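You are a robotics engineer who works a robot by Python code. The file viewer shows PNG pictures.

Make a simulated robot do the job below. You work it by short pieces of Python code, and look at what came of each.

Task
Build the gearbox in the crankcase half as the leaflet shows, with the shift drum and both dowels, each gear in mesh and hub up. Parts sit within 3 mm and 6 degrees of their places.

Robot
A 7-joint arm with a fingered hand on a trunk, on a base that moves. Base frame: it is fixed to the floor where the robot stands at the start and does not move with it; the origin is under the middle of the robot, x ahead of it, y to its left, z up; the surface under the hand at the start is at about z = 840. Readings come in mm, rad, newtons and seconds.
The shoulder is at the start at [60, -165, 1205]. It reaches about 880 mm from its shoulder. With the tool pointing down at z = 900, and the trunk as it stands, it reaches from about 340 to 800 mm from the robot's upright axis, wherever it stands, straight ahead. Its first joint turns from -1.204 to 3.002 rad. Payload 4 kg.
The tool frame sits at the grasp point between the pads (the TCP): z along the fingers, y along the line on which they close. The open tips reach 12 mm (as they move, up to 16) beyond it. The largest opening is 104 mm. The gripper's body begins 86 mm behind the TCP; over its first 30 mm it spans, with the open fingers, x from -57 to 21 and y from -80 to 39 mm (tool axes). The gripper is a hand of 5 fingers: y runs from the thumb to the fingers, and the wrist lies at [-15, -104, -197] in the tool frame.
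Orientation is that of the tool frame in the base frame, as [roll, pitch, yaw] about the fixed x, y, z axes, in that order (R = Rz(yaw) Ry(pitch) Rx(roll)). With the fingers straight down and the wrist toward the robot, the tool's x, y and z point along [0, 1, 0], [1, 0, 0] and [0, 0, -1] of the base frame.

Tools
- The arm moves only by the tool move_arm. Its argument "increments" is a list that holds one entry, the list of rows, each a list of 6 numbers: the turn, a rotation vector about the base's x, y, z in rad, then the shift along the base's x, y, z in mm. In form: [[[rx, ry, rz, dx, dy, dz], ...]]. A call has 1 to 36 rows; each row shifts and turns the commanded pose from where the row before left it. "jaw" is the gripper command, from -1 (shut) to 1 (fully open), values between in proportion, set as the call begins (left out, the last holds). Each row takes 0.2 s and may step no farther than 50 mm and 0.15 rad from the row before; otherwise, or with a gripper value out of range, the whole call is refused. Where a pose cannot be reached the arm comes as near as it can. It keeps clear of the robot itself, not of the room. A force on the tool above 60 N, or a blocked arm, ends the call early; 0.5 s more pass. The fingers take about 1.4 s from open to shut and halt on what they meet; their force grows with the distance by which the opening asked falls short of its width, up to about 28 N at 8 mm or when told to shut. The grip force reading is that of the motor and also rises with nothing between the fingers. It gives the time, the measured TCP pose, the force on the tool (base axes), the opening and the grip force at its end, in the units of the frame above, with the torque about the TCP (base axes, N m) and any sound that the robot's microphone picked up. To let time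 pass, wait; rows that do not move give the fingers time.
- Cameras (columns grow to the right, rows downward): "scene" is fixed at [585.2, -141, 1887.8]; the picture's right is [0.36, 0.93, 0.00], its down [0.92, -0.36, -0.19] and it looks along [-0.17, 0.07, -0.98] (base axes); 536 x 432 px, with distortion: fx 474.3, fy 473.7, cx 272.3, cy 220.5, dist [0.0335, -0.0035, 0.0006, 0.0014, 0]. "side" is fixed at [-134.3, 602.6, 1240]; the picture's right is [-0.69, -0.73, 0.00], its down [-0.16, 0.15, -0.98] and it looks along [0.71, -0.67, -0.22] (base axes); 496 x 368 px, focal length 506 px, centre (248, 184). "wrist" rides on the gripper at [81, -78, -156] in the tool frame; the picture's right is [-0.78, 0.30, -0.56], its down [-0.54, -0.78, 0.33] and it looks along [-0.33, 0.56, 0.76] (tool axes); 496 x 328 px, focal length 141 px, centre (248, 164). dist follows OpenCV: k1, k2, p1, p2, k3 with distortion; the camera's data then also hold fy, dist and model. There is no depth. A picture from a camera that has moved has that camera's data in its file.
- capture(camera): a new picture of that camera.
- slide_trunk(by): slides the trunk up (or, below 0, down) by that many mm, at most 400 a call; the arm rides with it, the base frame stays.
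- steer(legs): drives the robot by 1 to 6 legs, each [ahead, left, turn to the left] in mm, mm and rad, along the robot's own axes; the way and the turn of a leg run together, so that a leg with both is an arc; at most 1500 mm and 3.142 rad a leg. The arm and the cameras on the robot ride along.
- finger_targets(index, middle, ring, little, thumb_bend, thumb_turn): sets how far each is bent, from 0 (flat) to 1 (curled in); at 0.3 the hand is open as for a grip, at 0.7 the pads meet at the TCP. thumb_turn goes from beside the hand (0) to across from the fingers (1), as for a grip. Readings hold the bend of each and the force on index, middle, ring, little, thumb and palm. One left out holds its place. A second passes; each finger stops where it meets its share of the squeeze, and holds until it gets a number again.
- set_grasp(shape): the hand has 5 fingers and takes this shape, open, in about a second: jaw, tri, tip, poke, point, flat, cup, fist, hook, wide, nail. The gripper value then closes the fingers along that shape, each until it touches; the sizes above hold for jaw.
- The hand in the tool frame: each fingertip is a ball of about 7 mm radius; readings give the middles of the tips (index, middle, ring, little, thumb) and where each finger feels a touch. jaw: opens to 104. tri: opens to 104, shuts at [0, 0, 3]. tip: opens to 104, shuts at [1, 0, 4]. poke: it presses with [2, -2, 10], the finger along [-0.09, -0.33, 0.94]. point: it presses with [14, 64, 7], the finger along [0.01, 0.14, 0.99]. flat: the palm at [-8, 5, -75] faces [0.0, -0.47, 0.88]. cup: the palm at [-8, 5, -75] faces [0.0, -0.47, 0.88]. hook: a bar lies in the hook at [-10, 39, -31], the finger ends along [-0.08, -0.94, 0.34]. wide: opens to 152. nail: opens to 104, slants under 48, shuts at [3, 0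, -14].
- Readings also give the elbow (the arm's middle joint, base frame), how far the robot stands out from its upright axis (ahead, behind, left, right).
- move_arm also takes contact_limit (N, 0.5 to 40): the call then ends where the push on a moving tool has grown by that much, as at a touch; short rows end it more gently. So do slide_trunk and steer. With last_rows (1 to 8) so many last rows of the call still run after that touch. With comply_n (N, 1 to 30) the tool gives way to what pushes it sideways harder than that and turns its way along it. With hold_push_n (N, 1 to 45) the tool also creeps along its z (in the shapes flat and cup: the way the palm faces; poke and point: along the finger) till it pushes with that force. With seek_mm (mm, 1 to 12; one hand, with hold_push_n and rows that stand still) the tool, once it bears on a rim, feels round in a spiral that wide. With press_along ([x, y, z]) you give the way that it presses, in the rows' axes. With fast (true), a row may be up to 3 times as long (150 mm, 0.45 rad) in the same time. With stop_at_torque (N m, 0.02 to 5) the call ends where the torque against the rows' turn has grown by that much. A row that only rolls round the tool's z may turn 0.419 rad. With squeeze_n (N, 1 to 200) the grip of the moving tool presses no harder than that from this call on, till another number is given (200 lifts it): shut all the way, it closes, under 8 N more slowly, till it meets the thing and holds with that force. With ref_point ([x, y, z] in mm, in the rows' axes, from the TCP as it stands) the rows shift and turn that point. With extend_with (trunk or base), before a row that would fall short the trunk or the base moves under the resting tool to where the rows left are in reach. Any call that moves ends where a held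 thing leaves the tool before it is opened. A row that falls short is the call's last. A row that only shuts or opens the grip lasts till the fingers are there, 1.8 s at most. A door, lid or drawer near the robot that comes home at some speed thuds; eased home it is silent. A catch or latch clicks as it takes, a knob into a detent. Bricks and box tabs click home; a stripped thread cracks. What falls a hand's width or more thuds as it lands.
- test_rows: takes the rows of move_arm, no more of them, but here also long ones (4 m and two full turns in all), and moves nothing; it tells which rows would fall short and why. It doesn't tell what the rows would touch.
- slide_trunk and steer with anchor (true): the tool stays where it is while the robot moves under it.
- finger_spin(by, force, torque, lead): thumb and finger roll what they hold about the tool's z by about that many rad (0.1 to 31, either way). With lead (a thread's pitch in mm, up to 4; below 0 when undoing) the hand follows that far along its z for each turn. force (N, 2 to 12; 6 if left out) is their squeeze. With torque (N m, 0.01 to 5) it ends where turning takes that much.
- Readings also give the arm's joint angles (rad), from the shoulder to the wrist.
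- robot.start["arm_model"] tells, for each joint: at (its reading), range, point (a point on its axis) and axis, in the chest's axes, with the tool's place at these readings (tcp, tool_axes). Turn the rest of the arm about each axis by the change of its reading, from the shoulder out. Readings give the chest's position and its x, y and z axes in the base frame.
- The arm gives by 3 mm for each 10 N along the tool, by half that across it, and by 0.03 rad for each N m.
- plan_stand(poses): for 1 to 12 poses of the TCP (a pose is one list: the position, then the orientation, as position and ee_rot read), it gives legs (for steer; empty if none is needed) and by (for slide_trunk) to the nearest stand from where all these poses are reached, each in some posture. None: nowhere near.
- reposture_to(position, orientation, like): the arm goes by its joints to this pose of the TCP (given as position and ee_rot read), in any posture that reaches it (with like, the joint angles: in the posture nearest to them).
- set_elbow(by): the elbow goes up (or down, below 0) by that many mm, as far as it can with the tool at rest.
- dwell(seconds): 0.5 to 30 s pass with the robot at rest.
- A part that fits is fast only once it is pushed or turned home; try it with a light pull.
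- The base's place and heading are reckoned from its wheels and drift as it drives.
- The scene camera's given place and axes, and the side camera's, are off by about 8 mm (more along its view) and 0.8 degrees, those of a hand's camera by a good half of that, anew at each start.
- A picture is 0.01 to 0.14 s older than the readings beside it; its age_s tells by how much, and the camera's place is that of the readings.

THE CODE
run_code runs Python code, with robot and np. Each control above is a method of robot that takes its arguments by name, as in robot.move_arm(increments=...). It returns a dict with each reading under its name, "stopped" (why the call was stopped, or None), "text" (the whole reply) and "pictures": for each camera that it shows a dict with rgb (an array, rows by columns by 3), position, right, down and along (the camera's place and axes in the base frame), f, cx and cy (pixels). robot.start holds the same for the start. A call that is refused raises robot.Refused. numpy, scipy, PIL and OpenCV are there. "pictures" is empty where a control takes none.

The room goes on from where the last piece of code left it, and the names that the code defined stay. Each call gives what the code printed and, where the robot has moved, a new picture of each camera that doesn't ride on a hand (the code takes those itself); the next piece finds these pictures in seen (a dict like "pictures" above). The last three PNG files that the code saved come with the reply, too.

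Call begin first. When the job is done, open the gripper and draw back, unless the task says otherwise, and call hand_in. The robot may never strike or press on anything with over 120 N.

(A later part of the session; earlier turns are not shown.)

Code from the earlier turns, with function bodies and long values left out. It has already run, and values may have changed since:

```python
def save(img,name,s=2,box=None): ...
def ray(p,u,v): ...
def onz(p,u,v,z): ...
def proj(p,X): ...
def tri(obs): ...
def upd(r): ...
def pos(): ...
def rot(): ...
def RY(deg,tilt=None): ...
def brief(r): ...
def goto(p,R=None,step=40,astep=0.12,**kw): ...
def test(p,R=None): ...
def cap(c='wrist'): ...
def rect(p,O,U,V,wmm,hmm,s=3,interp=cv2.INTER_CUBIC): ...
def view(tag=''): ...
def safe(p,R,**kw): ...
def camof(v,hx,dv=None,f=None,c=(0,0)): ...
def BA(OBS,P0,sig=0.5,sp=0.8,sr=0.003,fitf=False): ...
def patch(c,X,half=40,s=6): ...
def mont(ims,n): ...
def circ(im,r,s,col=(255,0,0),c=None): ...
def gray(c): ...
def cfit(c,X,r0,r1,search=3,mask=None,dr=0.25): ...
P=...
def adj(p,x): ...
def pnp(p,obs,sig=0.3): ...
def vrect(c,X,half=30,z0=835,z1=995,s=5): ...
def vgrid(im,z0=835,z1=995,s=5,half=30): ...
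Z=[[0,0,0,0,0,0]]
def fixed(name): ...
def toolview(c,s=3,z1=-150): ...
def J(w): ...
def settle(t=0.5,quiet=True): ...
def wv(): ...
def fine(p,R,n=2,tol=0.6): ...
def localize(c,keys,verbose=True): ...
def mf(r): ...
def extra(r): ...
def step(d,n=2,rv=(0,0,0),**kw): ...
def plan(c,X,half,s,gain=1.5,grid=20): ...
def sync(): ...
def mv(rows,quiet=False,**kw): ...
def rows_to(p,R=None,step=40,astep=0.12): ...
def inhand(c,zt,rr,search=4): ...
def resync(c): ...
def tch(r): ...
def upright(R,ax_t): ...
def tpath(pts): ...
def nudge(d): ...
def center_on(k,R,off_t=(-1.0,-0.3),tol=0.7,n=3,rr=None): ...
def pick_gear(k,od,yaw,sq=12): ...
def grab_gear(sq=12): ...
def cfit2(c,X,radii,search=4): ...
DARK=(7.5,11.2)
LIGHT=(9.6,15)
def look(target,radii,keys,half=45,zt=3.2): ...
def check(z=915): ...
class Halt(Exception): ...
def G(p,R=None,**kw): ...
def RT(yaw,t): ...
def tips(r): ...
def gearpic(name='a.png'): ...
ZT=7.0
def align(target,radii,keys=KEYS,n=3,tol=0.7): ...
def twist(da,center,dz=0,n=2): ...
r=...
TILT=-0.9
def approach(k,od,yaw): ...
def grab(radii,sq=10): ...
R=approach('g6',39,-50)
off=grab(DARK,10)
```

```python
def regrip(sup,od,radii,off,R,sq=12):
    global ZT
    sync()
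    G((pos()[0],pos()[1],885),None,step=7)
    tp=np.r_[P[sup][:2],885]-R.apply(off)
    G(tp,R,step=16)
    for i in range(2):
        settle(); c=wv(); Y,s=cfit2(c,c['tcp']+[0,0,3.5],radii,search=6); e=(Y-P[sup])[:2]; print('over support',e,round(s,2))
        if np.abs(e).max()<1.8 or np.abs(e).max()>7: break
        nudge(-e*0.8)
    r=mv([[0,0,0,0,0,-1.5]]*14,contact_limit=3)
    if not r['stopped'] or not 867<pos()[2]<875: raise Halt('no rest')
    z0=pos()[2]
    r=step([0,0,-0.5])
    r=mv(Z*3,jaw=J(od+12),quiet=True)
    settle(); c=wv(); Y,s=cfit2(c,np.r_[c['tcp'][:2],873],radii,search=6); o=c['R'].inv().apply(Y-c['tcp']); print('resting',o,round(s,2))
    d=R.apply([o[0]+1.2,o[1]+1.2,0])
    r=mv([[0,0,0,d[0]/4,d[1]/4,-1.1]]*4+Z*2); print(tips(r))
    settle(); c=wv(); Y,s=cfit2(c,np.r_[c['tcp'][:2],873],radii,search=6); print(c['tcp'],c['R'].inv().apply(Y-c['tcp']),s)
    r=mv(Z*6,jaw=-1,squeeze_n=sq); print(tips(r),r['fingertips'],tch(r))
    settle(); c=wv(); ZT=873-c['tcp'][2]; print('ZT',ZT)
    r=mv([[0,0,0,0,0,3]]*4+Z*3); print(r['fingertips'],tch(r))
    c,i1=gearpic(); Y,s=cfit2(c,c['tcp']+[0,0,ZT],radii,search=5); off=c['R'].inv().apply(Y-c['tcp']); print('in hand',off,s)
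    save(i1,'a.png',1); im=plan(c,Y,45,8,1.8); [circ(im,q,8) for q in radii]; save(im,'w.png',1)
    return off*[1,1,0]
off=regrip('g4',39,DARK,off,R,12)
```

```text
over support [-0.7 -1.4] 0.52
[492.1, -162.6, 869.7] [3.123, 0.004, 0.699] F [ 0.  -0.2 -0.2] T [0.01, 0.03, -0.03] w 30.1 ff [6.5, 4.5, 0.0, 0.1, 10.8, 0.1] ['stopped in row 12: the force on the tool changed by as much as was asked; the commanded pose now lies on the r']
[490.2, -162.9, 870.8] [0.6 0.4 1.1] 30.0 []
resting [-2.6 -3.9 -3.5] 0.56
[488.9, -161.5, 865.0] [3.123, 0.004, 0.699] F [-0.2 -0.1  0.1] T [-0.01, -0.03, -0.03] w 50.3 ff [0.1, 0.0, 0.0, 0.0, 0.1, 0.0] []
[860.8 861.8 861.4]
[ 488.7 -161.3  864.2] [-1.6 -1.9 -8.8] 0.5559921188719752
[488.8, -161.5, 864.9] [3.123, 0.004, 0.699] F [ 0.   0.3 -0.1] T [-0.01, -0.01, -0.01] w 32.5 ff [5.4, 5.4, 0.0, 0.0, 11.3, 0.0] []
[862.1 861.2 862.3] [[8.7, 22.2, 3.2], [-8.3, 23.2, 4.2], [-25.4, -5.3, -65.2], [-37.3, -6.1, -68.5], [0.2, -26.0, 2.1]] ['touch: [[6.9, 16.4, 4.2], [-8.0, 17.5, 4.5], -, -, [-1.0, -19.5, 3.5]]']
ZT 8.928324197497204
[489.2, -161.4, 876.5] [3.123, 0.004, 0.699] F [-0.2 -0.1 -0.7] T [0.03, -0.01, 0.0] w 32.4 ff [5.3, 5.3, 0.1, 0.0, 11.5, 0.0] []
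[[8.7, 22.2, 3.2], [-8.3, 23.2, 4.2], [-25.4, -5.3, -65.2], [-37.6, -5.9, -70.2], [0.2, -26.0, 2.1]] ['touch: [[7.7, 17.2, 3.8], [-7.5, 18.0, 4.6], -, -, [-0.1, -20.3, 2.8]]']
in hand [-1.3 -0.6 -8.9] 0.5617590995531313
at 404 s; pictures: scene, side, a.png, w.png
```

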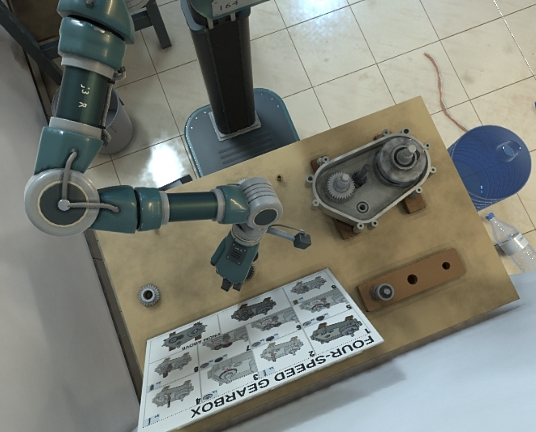

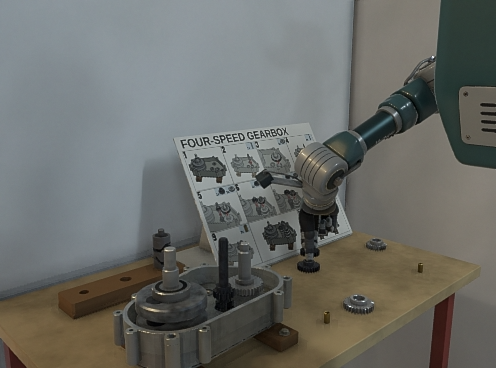

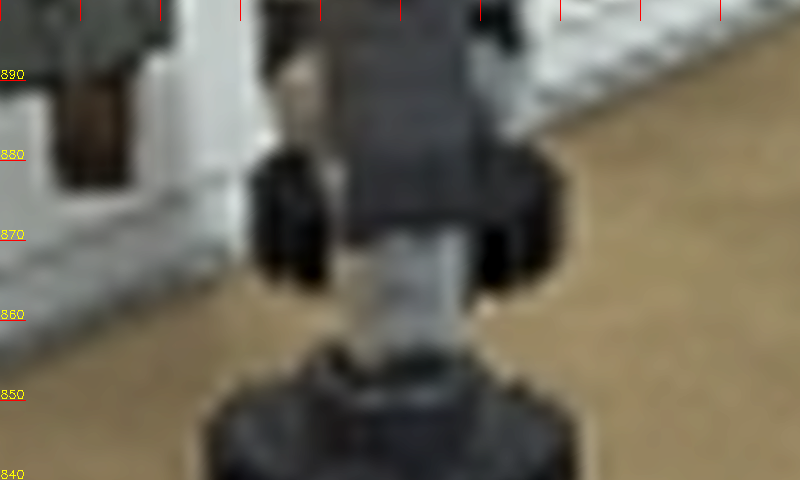

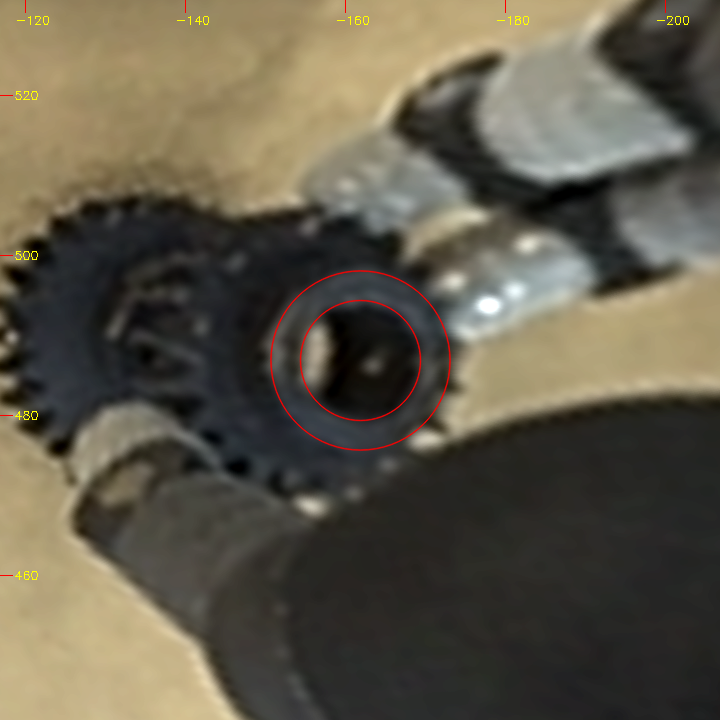

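```python
def carry_dark(off):
    G((470,-140,930),None,step=18)
    G((420,-80,1030),RT(-55,TILT),step=22)
    G((402,60,1035),RT(-95,TILT),step=25,astep=0.1)
    R=RT(-165,TILT)
    tp=np.r_[P['b2'][:2],1035]-R.apply(off)
    G(tp,R,step=20,astep=0.1)
    G(tp-[0,0,20],R,step=10,quiet=False)
    return align(P['b2'],DARK)
e,c=carry_dark(off)
```

```text
[402.0, 140.1, 1015.2] [3.123, 0.005, -1.304] F [-0.2  0.4 -1.3] T [-0.02, 0.0, 0.0] w 31.8 ff [6.0, 5.3, 0.0, 0.1, 11.9, 0.0] []
tcp [ 401.6  139.9 1014.9] cmd [ 401.4  140.9 1015. ] offs [[0.0, 0.5], [-0.3, 0.2], [0.1, 0.6], [0.1, 0.3], [-0.4, -0.1]] 
 in hand [-1.3 -1.1 -8.9] 0.59  ERR [ 0.7 -1.3]
tcp [ 401.1  141.2 1014.7] cmd [ 400.9  141.9 1015. ] offs [[-0.1, 1.1], [-0.2, 0.8], [-0.1, 1.3], [-0.0, 1.1], [-0.6, 0.5]] 
 in hand [-1.3 -1.  -8.9] 0.6  ERR [ 0.3 -0.7]
at 416 s; pictures: scene, side, w.png, a.png
```

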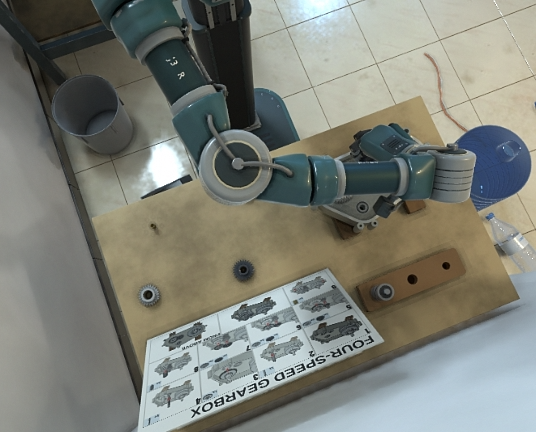

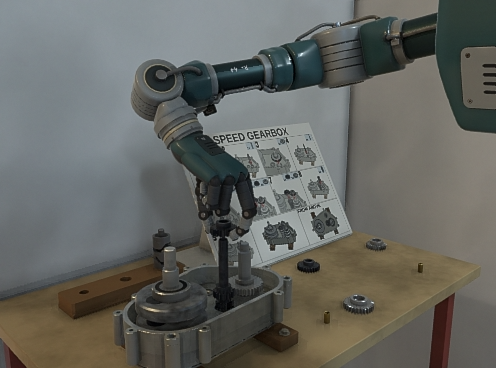

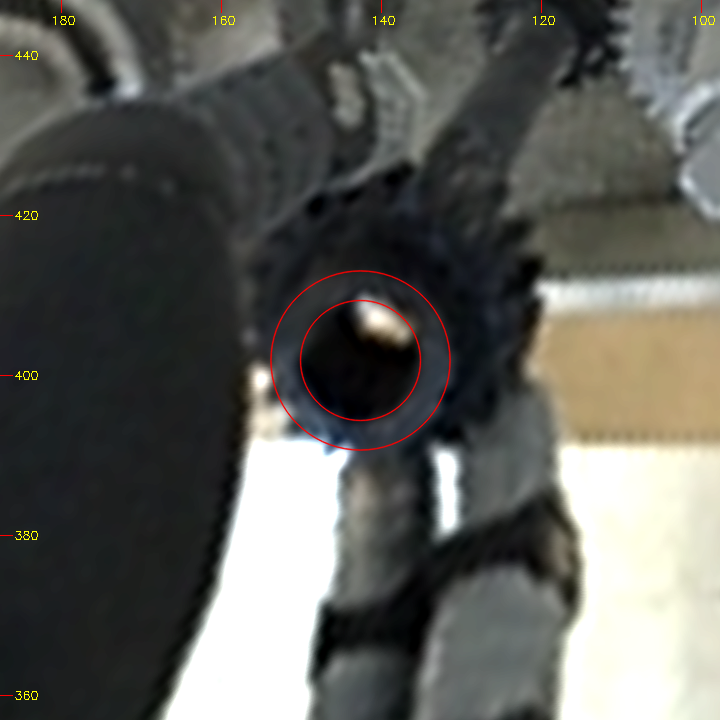

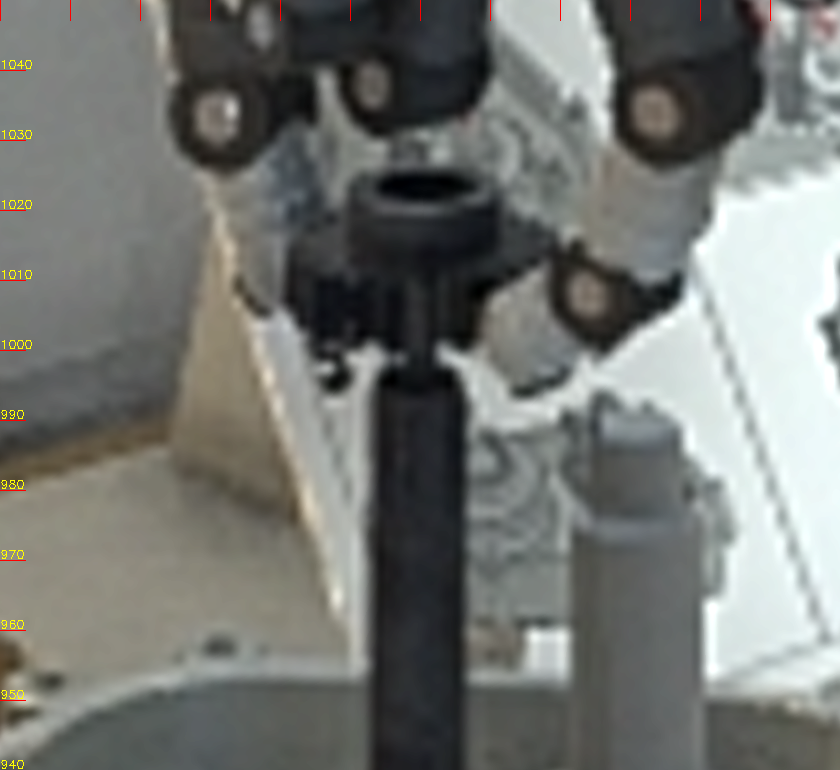

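```python
nudge([-0.2,0.5])
r=mv([[0,0,0,0,0,-2]]*12,contact_limit=4)
if not r['stopped']:
    r=mv([[0,0,0,0,0,-4]]*12+[[0,0,0,0,0,-1.5]]*10,contact_limit=4)
r=settle(quiet=False)
check(934)
```

```text
[400.9, 141.5, 991.6] [3.123, 0.006, -1.305] F [ 0.8 -0.2 -0.4] T [-0.02, -0.02, -0.01] w 31.8 ff [6.4, 5.6, 0.1, 0.1, 12.2, 0.1] []
[400.8, 141.2, 933.3] [3.123, 0.006, -1.305] F [-0.2 -1.1  0.4] T [0.0, -0.01, 0.01] w 31.8 ff [6.4, 6.2, 0.0, 0.1, 13.1, 0.0] ['stopped in row 22: the force on the tool changed by as much as was asked; the commanded pose now lies on the r']
time=424.5 position=[400.8, 141.2, 933.3] ee_rot=[3.123, 0.006, -1.305] ft_force=[1.0, -0.5, -0.1] ft_torque=[-0.04, -0.02, 0.02] grip_width=31.8 gripper_force=11.4 finger forces=[6.4, 6.3, 0.0, 0.0, 13.1, 0.1] 
   > mean force: [0.55, -0.8, 0.69]
   > touch: [[7.9, 16.3, 4.4], [-6.8, 17.4, 2.8], -, -, [-1.2, -20.2, 3.6]]
at 424 s; pictures: scene, side, w.png, a.png
```

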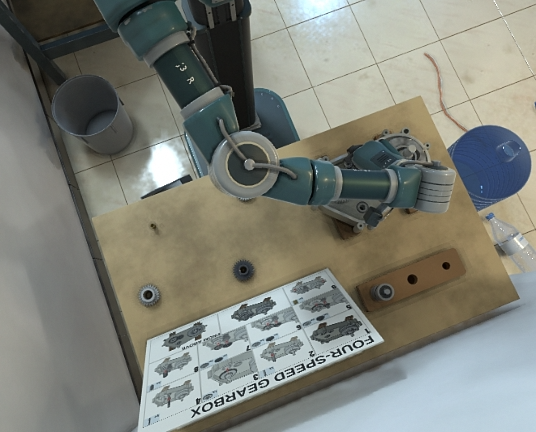

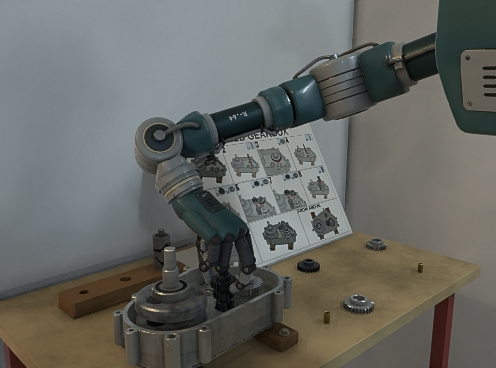

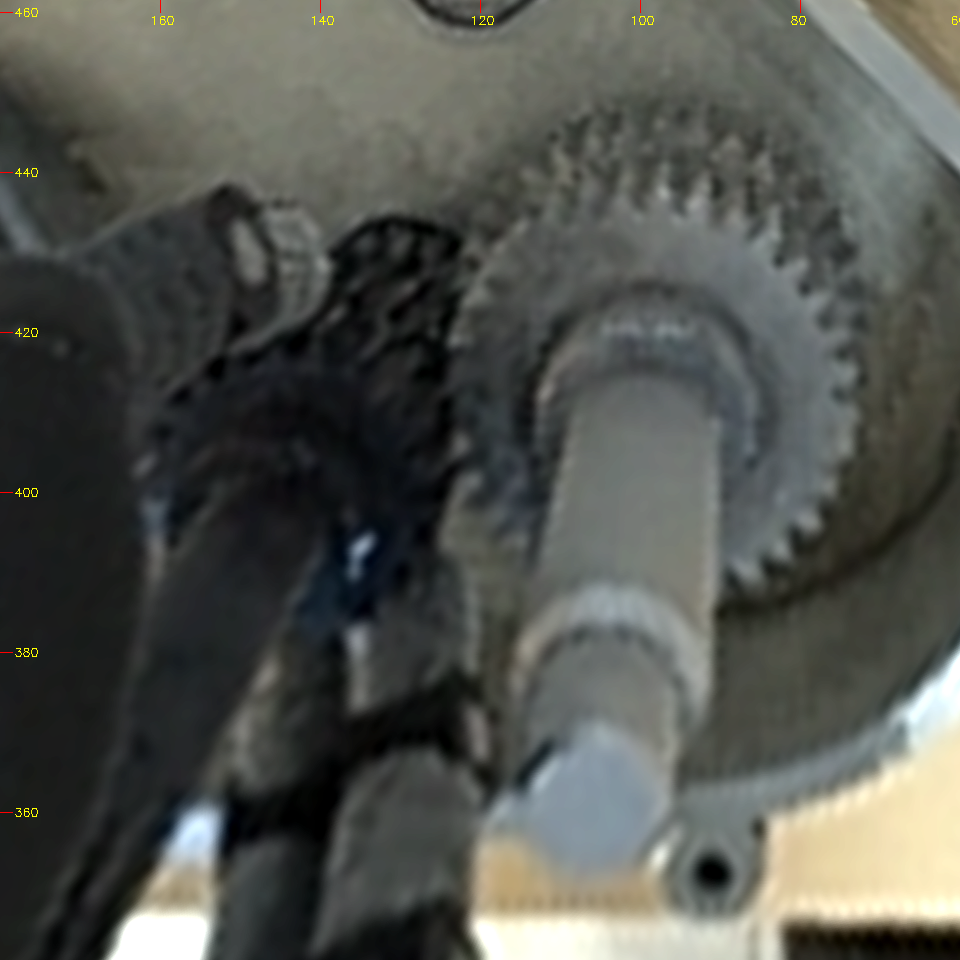

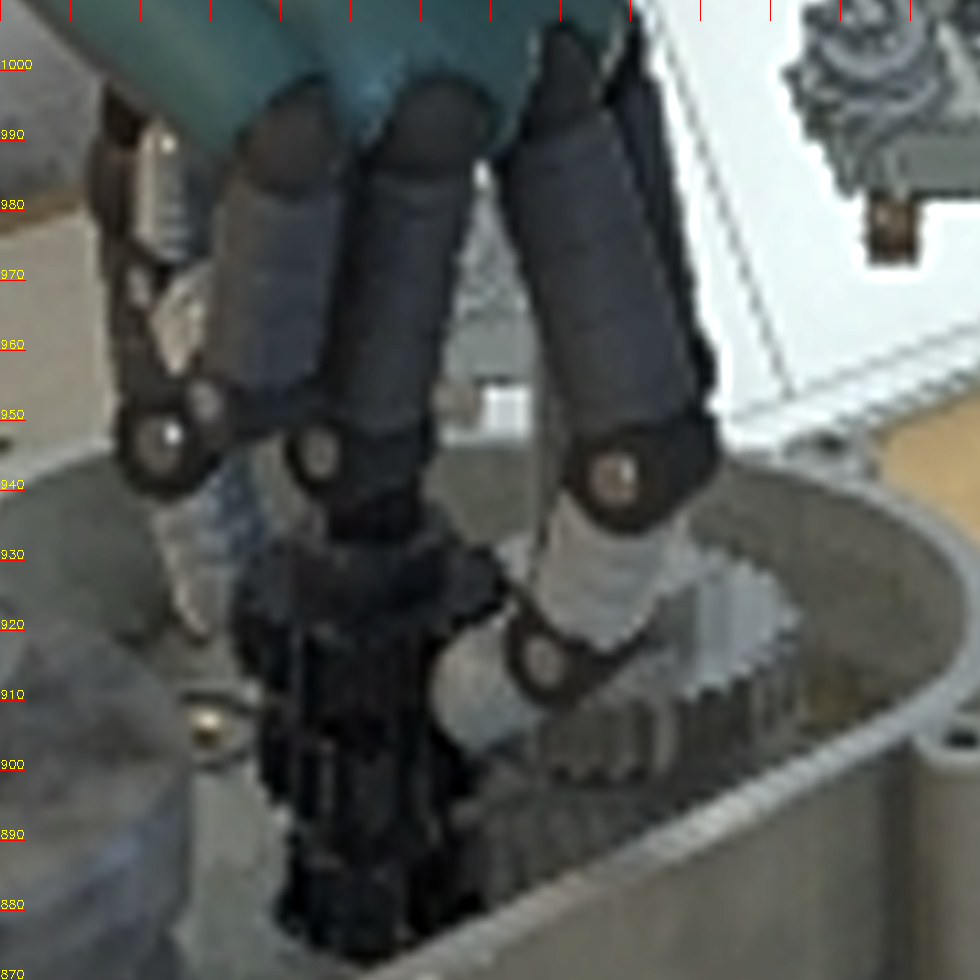

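```python
def release(od,z=1035):
    r=mv(Z*4,jaw=J(od+8))
    r=mv([[0,0,0,0,0,6]]*5,contact_limit=4)
    if r['stopped']: raise Halt('caught')
    n=int(np.ceil((z-pos()[2])/16))
    r=mv([[0,0,0,0,0,float((z-pos()[2])/n)]]*n,contact_limit=4)
    if r['stopped']: raise Halt('caught')
    sync()
release(39,1040)
G((402,100,1050),RY(-100),step=30)
G((380,-60,1030),RT(-40,TILT))
d=fixed('side'); save(vgrid(vrect(d,[401.6,121,0],70,870,1010,7),870,1010,7,70),'b.png',1)
G((330,-90,940),RT(-40,TILT))
R=approach('g1',51,-40)
off=grab(LIGHT,11)
```

```text
[400.8, 141.5, 933.2] [3.123, 0.006, -1.305] F [ 0.2 -0.2  0.3] T [0.0, 0.01, -0.03] w 47.4 ff [0.0, 0.0, 0.1, 0.0, 0.0, 0.1] []
[400.8, 143.5, 962.2] [3.124, 0.006, -1.304] F [ 0.9 -0.3  0.4] T [0.0, -0.03, 0.01] w 47.4 ff [0.0, 0.0, 0.0, 0.0, 0.1, 0.0] []
[401.3, 140.0, 1039.5] [3.122, 0.005, -1.303] F [-0.9 -0.1  0.1] T [-0.02, 0.0, -0.02] w 47.4 ff [0.0, 0.0, 0.0, 0.0, 0.0, 0.0] []
 see g1 [317.7 -90.4 855. ] 0.35 tcp [317.7 -89.1 867.2] e [ 1.4 -0.9]
 see g1 [318.1 -91.  855. ] 0.33 tcp [319.3 -89.6 867.1] e [ 0.2 -0.9]
 see g1 [317.5 -90.  855. ] 0.32 tcp [318.7 -89.2 867.9] e [ 0.2 -0.5]
[320.7, -89.6, 852.3] [3.132, -0.007, 0.872] F [-0.4 -0.6  1.7] T [0.03, 0.05, 0.02] w 64.3 ff [0.0, 0.1, 0.1, 0.1, 1.4, 0.0] ['stopped in row 13: the force on the tool changed by as much as was asked; the commanded pose now lies on the r']
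['touch: [-, -, -, -, [3.1, -44.6, 11.6]]']
[320.7, -90.1, 852.3] [-0.2 -0.1  1. ] 64.6 []
[0.1, 0.0, 0.0, 0.0, 1.1, 0.0]
[319.1, -91.0, 851.5] [-0.  -0.8  3.1] 61.7 []
[0.0, 2.0, 0.0, 0.0, 0.6, 0.1]
[319.1, -88.9, 852.4] [3.136, -0.008, 0.873] F [-0.8  0.5  5. ] T [0.15, 0.12, 0.0] w 45.3 ff [3.6, 4.1, 0.1, 0.1, 12.9, 0.0] []
[848.4 849.4 849.1] [[8.7, 26.0, 4.2], [-9.4, 28.4, 3.1], [-25.3, -6.9, -60.1], [-36.1, -7.7, -64.6], [-0.1, -32.1, 3.1]] ['touch: [[7.1, 20.4, 3.7], [-8.2, 23.4, 3.9], -, -, [0.5, -31.3, 7.2]]']
[319.2, -90.3, 862.2] [3.133, -0.007, 0.871] F [-0.   0.2 -1.5] T [0.01, -0.03, 0.03] w 43.1 ff [4.5, 5.6, 0.0, 0.1, 10.6, 0.1] []
[[8.4, 27.1, 3.4], [-9.2, 27.6, 4.2], [-25.1, -5.0, -65.4], [-37.0, -5.9, -71.3], [-0.1, -31.8, 3.2]] ['touch: [[8.2, 22.5, 3.8], [-8.4, 23.6, 3.5], -, -, [-0.9, -28.0, 3.0]]']
in hand [-3.2 -2.2 -3.5] 0.557178624271116
at 451 s; pictures: scene, side, b.png, a.png, w.png
```

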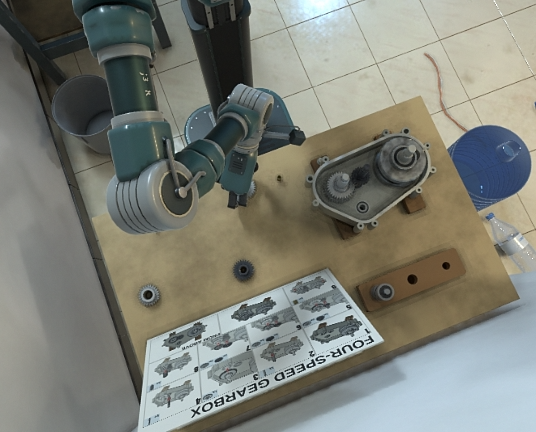

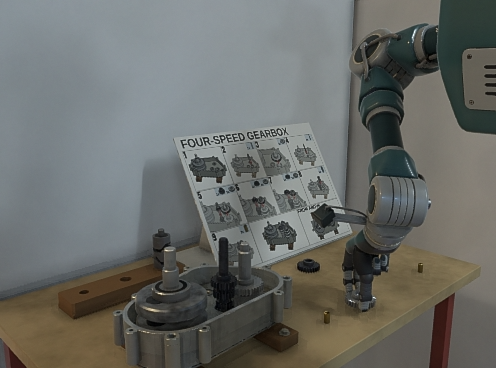

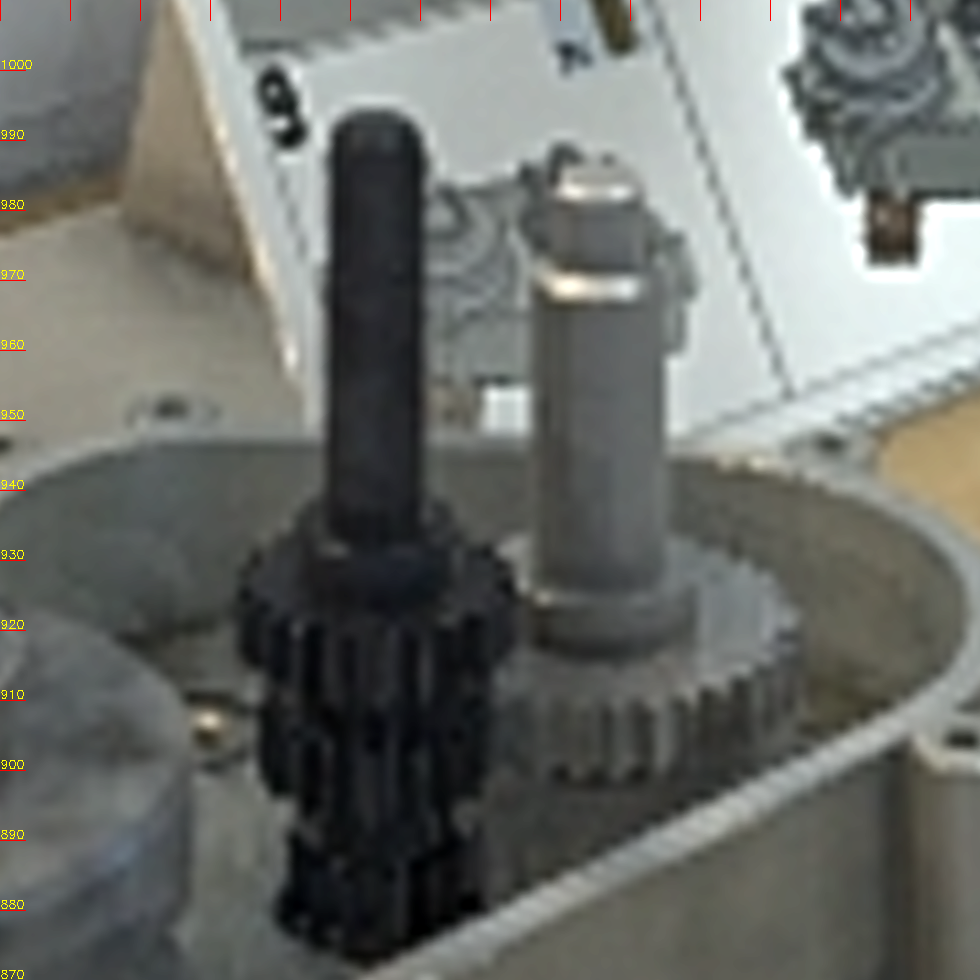

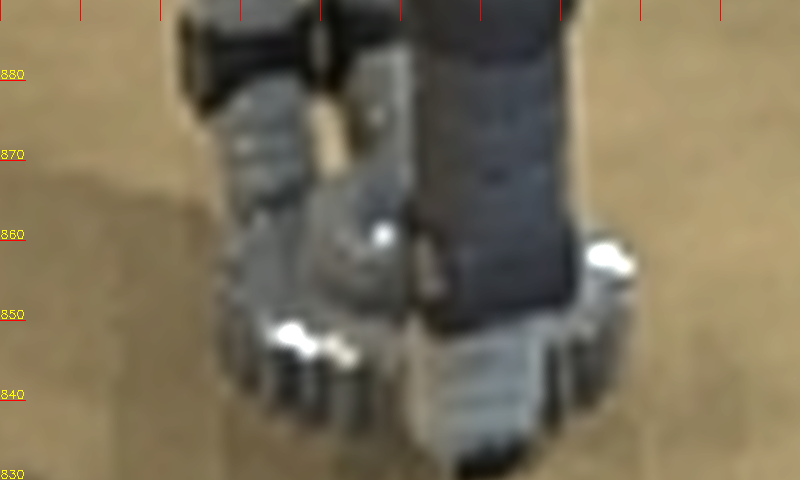

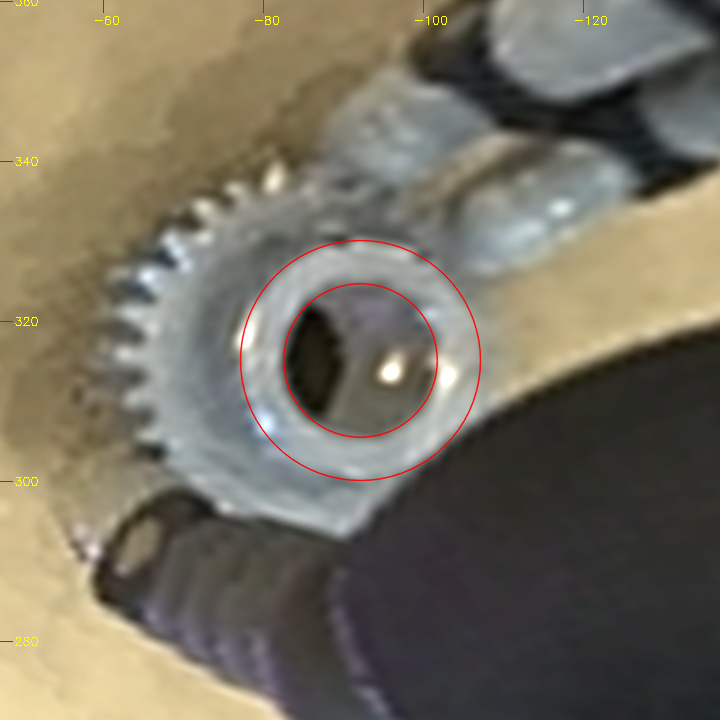

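```python
off=regrip('g7',51,LIGHT,off,R,13)
```

```text
over support [0.6 1.8] 0.48
over support [-0.9 -0.1] 0.48
[466.3, -370.9, 870.2] [3.124, 0.003, 0.87] F [-0.4  0.5 -0.3] T [0.02, -0.06, 0.0] w 43.0 ff [5.0, 5.5, 0.0, 0.0, 10.9, 0.1] ['stopped in row 12: the force on the tool changed by as much as was asked; the commanded pose now lies on the r']
[467.0, -371.1, 871.0] [ 0.8 -0.9  1.1] 43.0 []
resting [-4.2 -1.5 -2.8] 0.43
[464.9, -372.2, 865.0] [3.124, 0.003, 0.87] F [ 0.5 -0.2 -0.5] T [0.01, 0.0, 0.04] w 63.8 ff [0.1, 0.0, 0.0, 0.0, 0.0, 0.0] []
[861.3 861.5 861.8]
[ 465.4 -372.7  863.9] [-0.7 -2.9 -9.2] 0.4869059113372509
[465.0, -371.5, 864.2] [3.124, 0.003, 0.87] F [ 0.3 -0.2  0.1] T [0.04, 0.02, 0.0] w 42.5 ff [7.1, 7.1, 0.0, 0.0, 13.1, 0.1] []
[860.7 860.6 861.4] [[9.1, 26.0, 3.9], [-9.1, 27.8, 4.1], [-25.4, -6.5, -64.0], [-36.6, -6.7, -68.6], [-0.1, -31.7, 2.2]] ['touch: [[6.0, 23.3, 3.7], [-6.7, 24.1, 4.3], -, -, [-1.8, -27.5, 3.1]]']
ZT 9.212509482304426
[465.6, -372.4, 876.7] [3.124, 0.003, 0.87] F [ 0.2  0.2 -0.8] T [0.01, -0.01, -0.03] w 42.0 ff [7.0, 7.0, 0.0, 0.0, 13.1, 0.1] []
[[8.8, 26.3, 4.5], [-9.1, 27.8, 4.1], [-24.6, -5.1, -64.5], [-37.3, -5.8, -70.1], [-0.1, -31.7, 2.2]] ['touch: [[5.8, 23.0, 3.5], [-6.8, 23.1, 3.6], -, -, [-1.0, -26.9, 2.6]]']
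in hand [-2.1 -1.8 -9.2] 0.4315448950665918
at 471 s; pictures: scene, side, a.png, w.png
```

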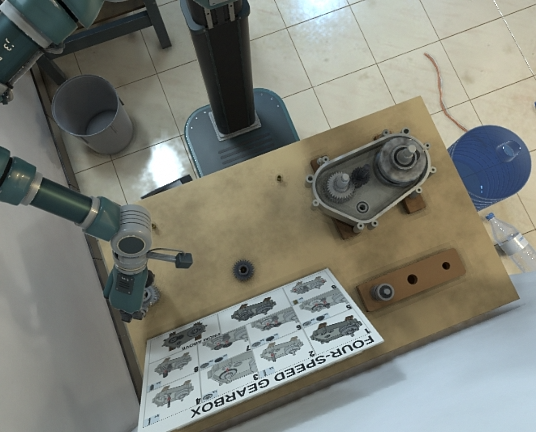

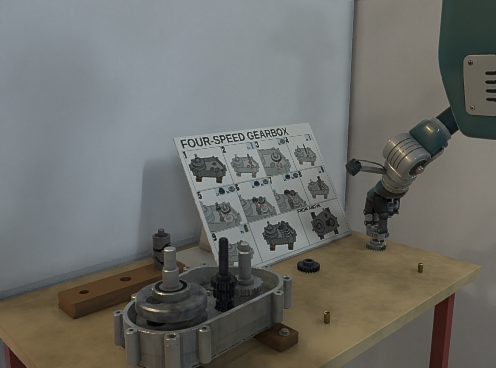

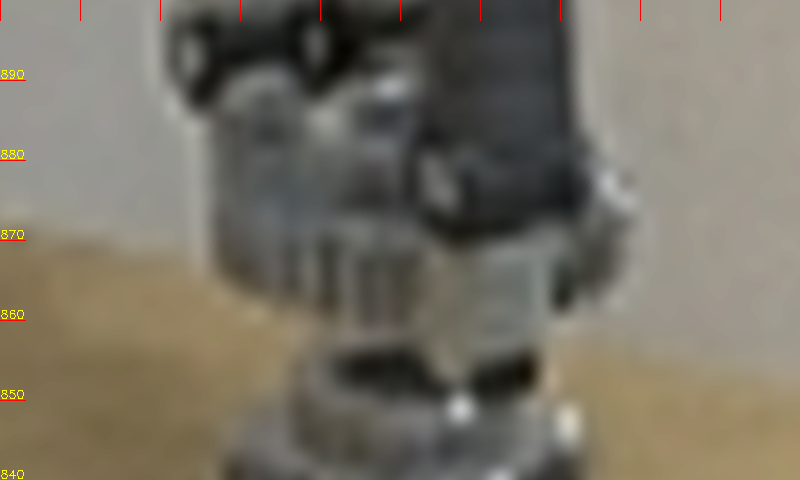

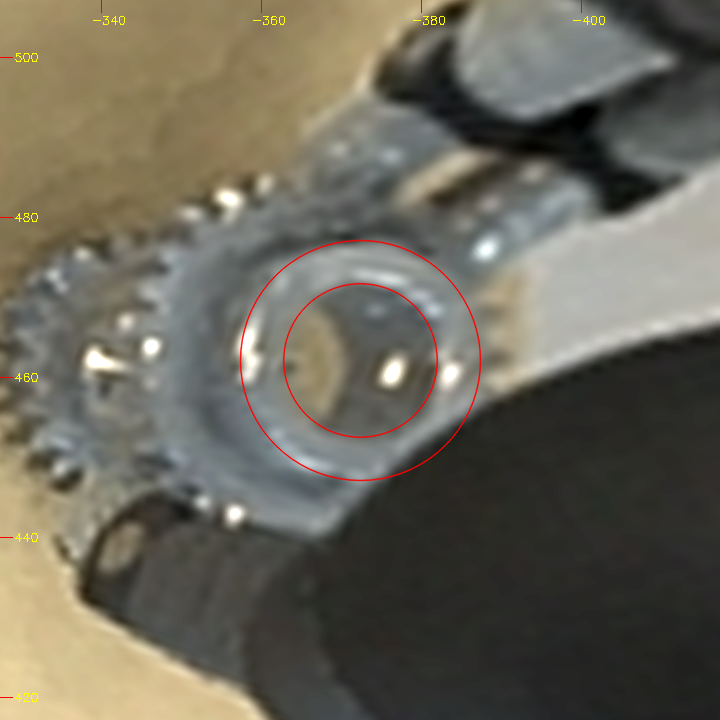

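```python
def carry_light(off,yaw=-5):
    G((pos()[0]-15,pos()[1]+40,915),None,step=18)
    G((420,-150,960),RT(-35,TILT),step=25)
    G((402,0,1015),RT(-25,TILT),step=25)
    R=RT(yaw,TILT)
    tp=np.r_[P['b1'][:2],1015]-R.apply(off)
    G(tp,R,step=20)
    G(tp-[0,0,17],R,step=9,quiet=False)
    return align(P['b1'],LIGHT,keys=['b3','k0','k2','dh1'])
e,c=carry_light(off)
```

```text
[404.2, 102.5, 998.0] [3.123, -0.001, 1.481] F [ 0.   0.3 -1.2] T [0.0, 0.03, 0.01] w 42.2 ff [7.1, 7.7, 0.1, 0.0, 13.4, 0.0] []
tcp [403.7 102.8 997.9] cmd [403.6 101.4 998. ] offs [[-0.5, 0.5], [-0.2, 0.0], [-0.4, 0.3], [-0.6, 0.1]] 
 in hand [-2.8 -1.7 -9.2] 0.5  ERR [0.4 0.4]
at 479 s; pictures: scene, side, w.png, a.png
```

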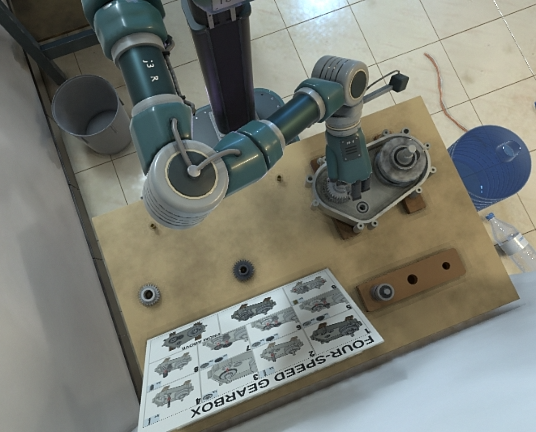

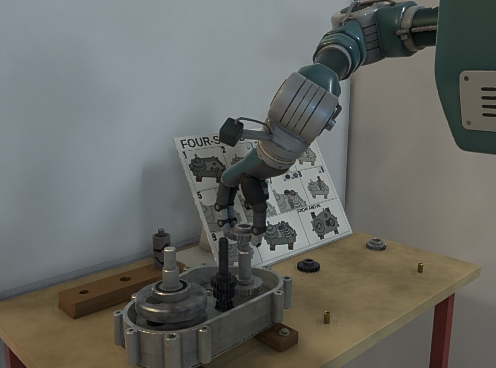

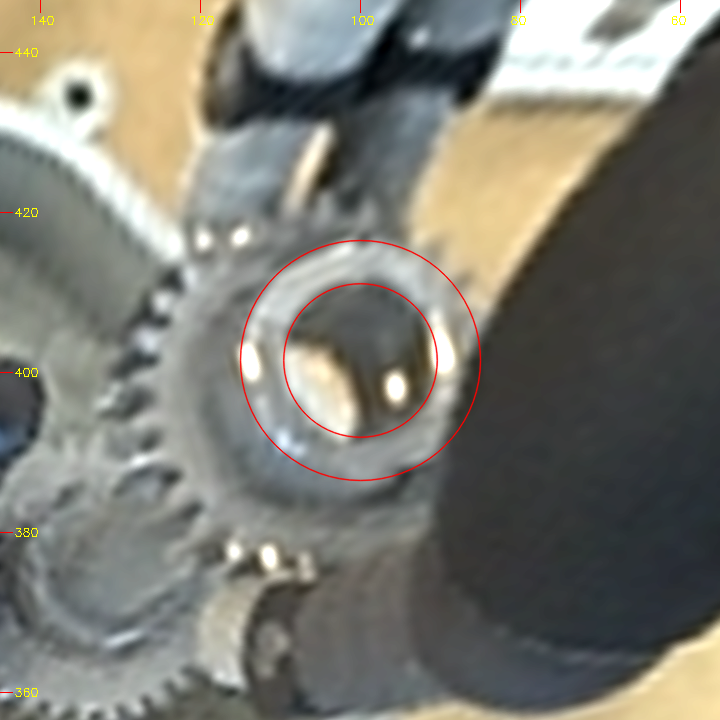

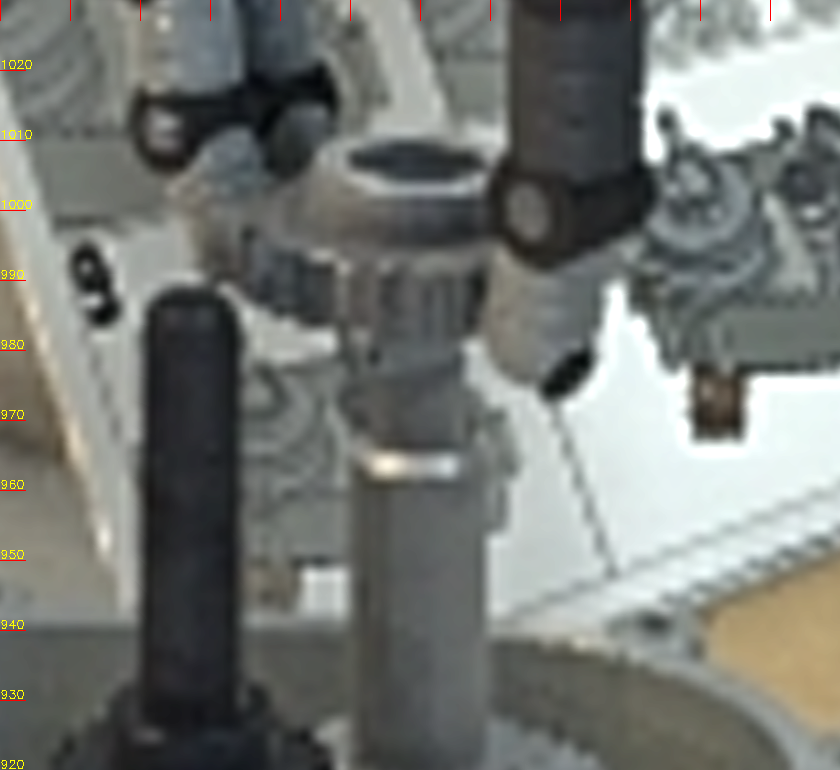

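```python
def mesh_down(seat,center,sign=-1,wt=-1.2):
    n=int((pos()[2]-seat-14)/3)
    r=mv([[0,0,0,0,0,-3]]*n,contact_limit=5)
    if r['stopped']: raise Halt('stopped high')
    r=mv([[0,0,0,0,0,-1.2]]*18,contact_limit=5)
    r=settle(); print(pos(),mf(r))
    k=0
    while pos()[2]>seat+4 and k<10:
        k+=1
        f=mf(r)
        if f[2]<wt+0.9:
            r=mv([[0,0,0,0,0,-1.2]]*12,contact_limit=4); r=settle(); print('down',pos(),mf(r))
            if pos()[2]<=seat+4: break
            f=mf(r)
        r=twist(2*sign,center,dz=-0.4 if f[2]<1.5 else 0)
    print('end',pos(),'seat',seat)
mesh_down(942-ZT,P['b1'],-1,-1.3)
check(934)
```

```text
[405.0, 103.0, 947.5] [3.122, 0.0, 1.478] F [ 0.8  1.3 -0.8] T [0.02, 0.0, 0.01] w 41.5 ff [6.9, 8.0, 0.0, 0.1, 14.3, 0.0] []
[404.7, 102.2, 931.9] [3.122, 0.0, 1.476] F [-1.1 -0.4 -0.2] T [0.02, -0.03, 0.0] w 42.1 ff [7.0, 7.9, 0.1, 0.0, 14.8, 0.1] ['stopped in row 16: the force on the tool changed by as much as was asked; the commanded pose now lies on the r']
[404.7 102.2 931.9] [-0.5  0.  -0.2]
end [404.7 102.2 931.9] seat 932.7874905176956
at 487 s; pictures: scene, side, w.png, a.png
```

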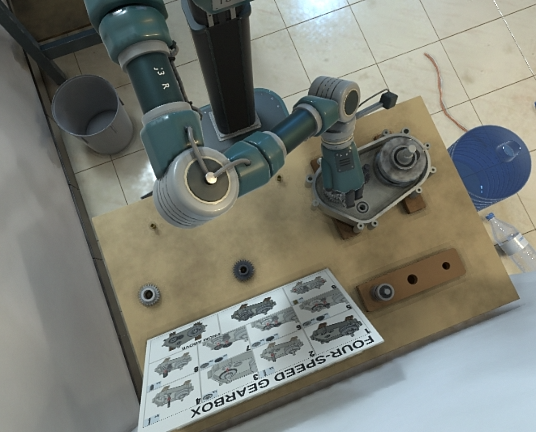

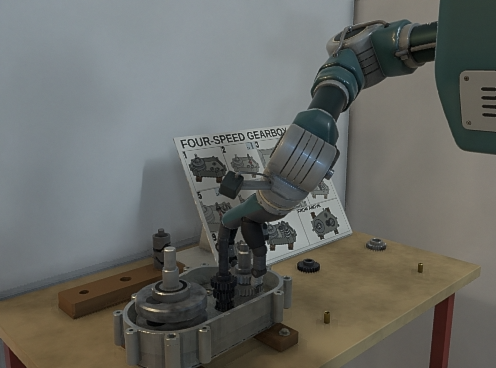

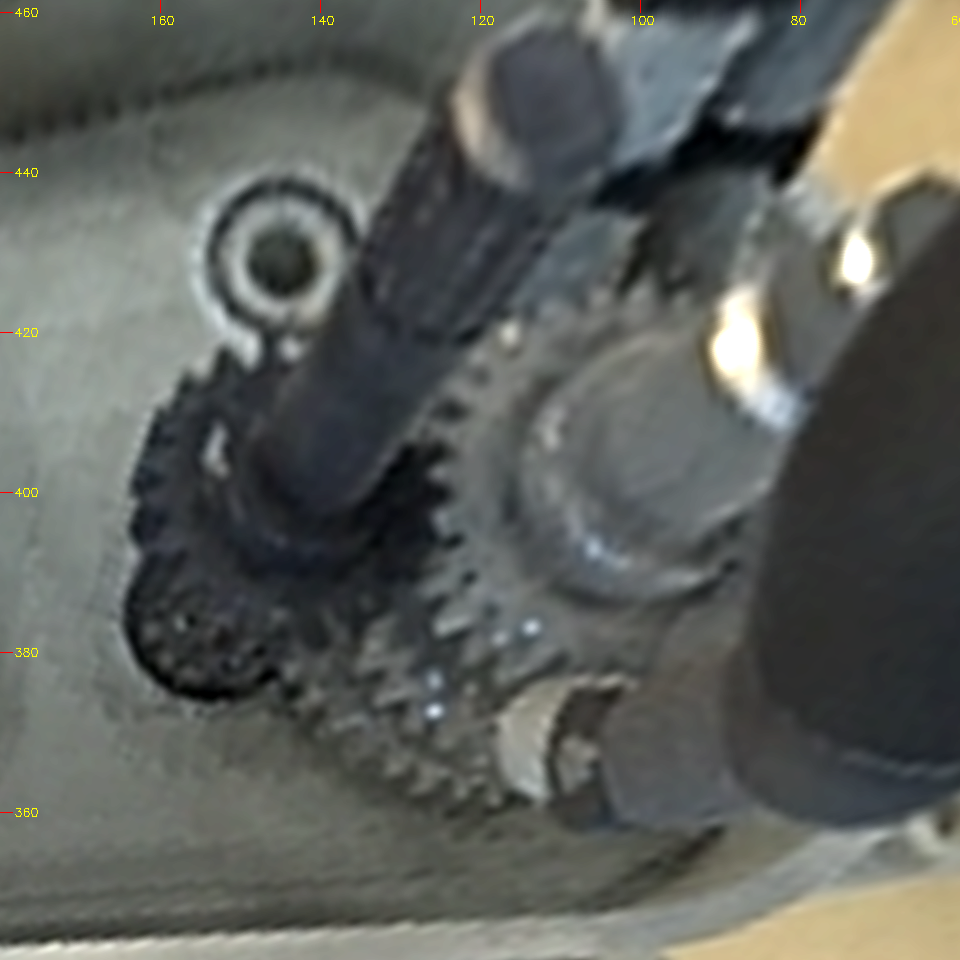

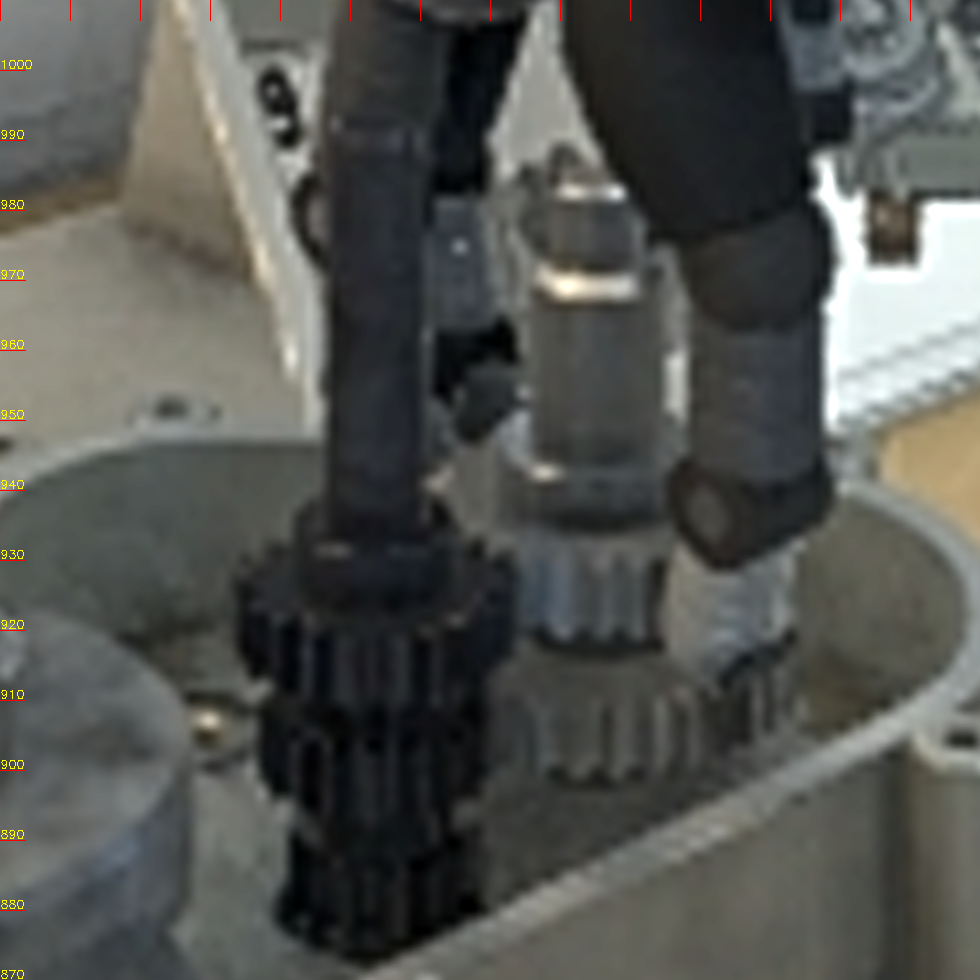

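```python
release(51,1030)
G((440,-60,1020),RT(-40,TILT))
d=fixed('side'); save(vgrid(vrect(d,[401.6,121,0],70,870,1010,7),870,1010,7,70),'b.png',1)
G((470,-150,940),RT(-50,TILT))
R=approach('g4',46.5,-50)
off=grab(DARK,11)
```

```text
[404.5, 101.1, 931.2] [3.124, -0.002, 1.477] F [ 0.1  0.3 -0.2] T [0.01, 0.0, 0.0] w 57.9 ff [0.1, 0.0, 0.0, 0.0, 0.0, 0.0] []
[404.6, 101.8, 961.8] [3.124, -0.002, 1.477] F [-0.1 -0.5  0.5] T [-0.01, -0.01, 0.01] w 57.9 ff [0.0, 0.0, 0.0, 0.1, 0.1, 0.1] []
[404.6, 101.3, 1032.3] [3.121, -0.003, 1.478] F [-0.1 -0.2 -0.2] T [-0.01, -0.01, 0.04] w 57.9 ff [0.0, 0.0, 0.1, 0.0, 0.0, 0.0] []
 see g4 [ 487.3 -160.2  855.1] 0.25 tcp [ 487.9 -159.4  863.8] e [ 0.9 -0.6]
 see g4 [ 486.6 -159.3  855.1] 0.26 tcp [ 487.3 -159.   863.4] e [ 0.7 -0.1]
 see g4 [ 487.2 -160.   855.1] 0.28 tcp [ 489.2 -158.8  863.9] e [-0.6 -1. ]
[489.4, -159.6, 852.0] [3.131, 0.005, 0.702] F [ 0.  -0.4  0. ] T [0.01, -0.02, 0.02] w 60.2 ff [0.0, 0.0, 0.0, 0.0, 0.0, 0.1] ['stopped in row 11: the force on the tool changed by as much as was asked; the commanded pose now lies on the r']
[]
[488.8, -159.0, 851.4] [ 0.  -0.6  2.7] 59.8 []
[0.0, 0.1, 0.0, 0.0, 3.3, 0.0]
[489.0, -159.2, 851.9] [ 0.  -1.   3.9] 62.7 []
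[0.0, 0.0, 0.0, 0.1, 4.5, 0.0]
[489.6, -157.1, 851.9] [3.134, 0.004, 0.704] F [-0.6  0.3  3.5] T [0.11, 0.09, -0.01] w 37.4 ff [5.4, 5.3, 0.0, 0.1, 14.9, 0.0] []
[848.1 847.9 848.5] [[9.7, 21.9, 3.9], [-9.0, 22.6, 4.2], [-24.9, -7.2, -60.8], [-36.1, -6.6, -66.6], [0.2, -31.8, 3.2]] ['touch: [[8.2, 17.8, 3.8], [-8.1, 18.3, 4.7], -, -, [0.3, -30.0, 4.8]]']
[489.3, -159.9, 861.7] [3.131, 0.005, 0.702] F [-0.2 -0.2 -0.9] T [-0.02, 0.07, 0.03] w 37.7 ff [5.7, 5.1, 0.1, 0.0, 11.5, 0.0] []
[[9.7, 21.9, 3.9], [-9.0, 22.6, 4.2], [-25.4, -3.7, -65.0], [-36.0, -4.3, -69.6], [-1.3, -32.2, 3.6]] ['touch: [[8.1, 17.4, 3.6], [-7.1, 17.8, 4.0], -, -, [-0.3, -26.7, 2.7]]']
in hand [-2.1 -4.5 -3.5] 0.5081753219705838
at 510 s; pictures: scene, side, b.png, a.png, w.png
```

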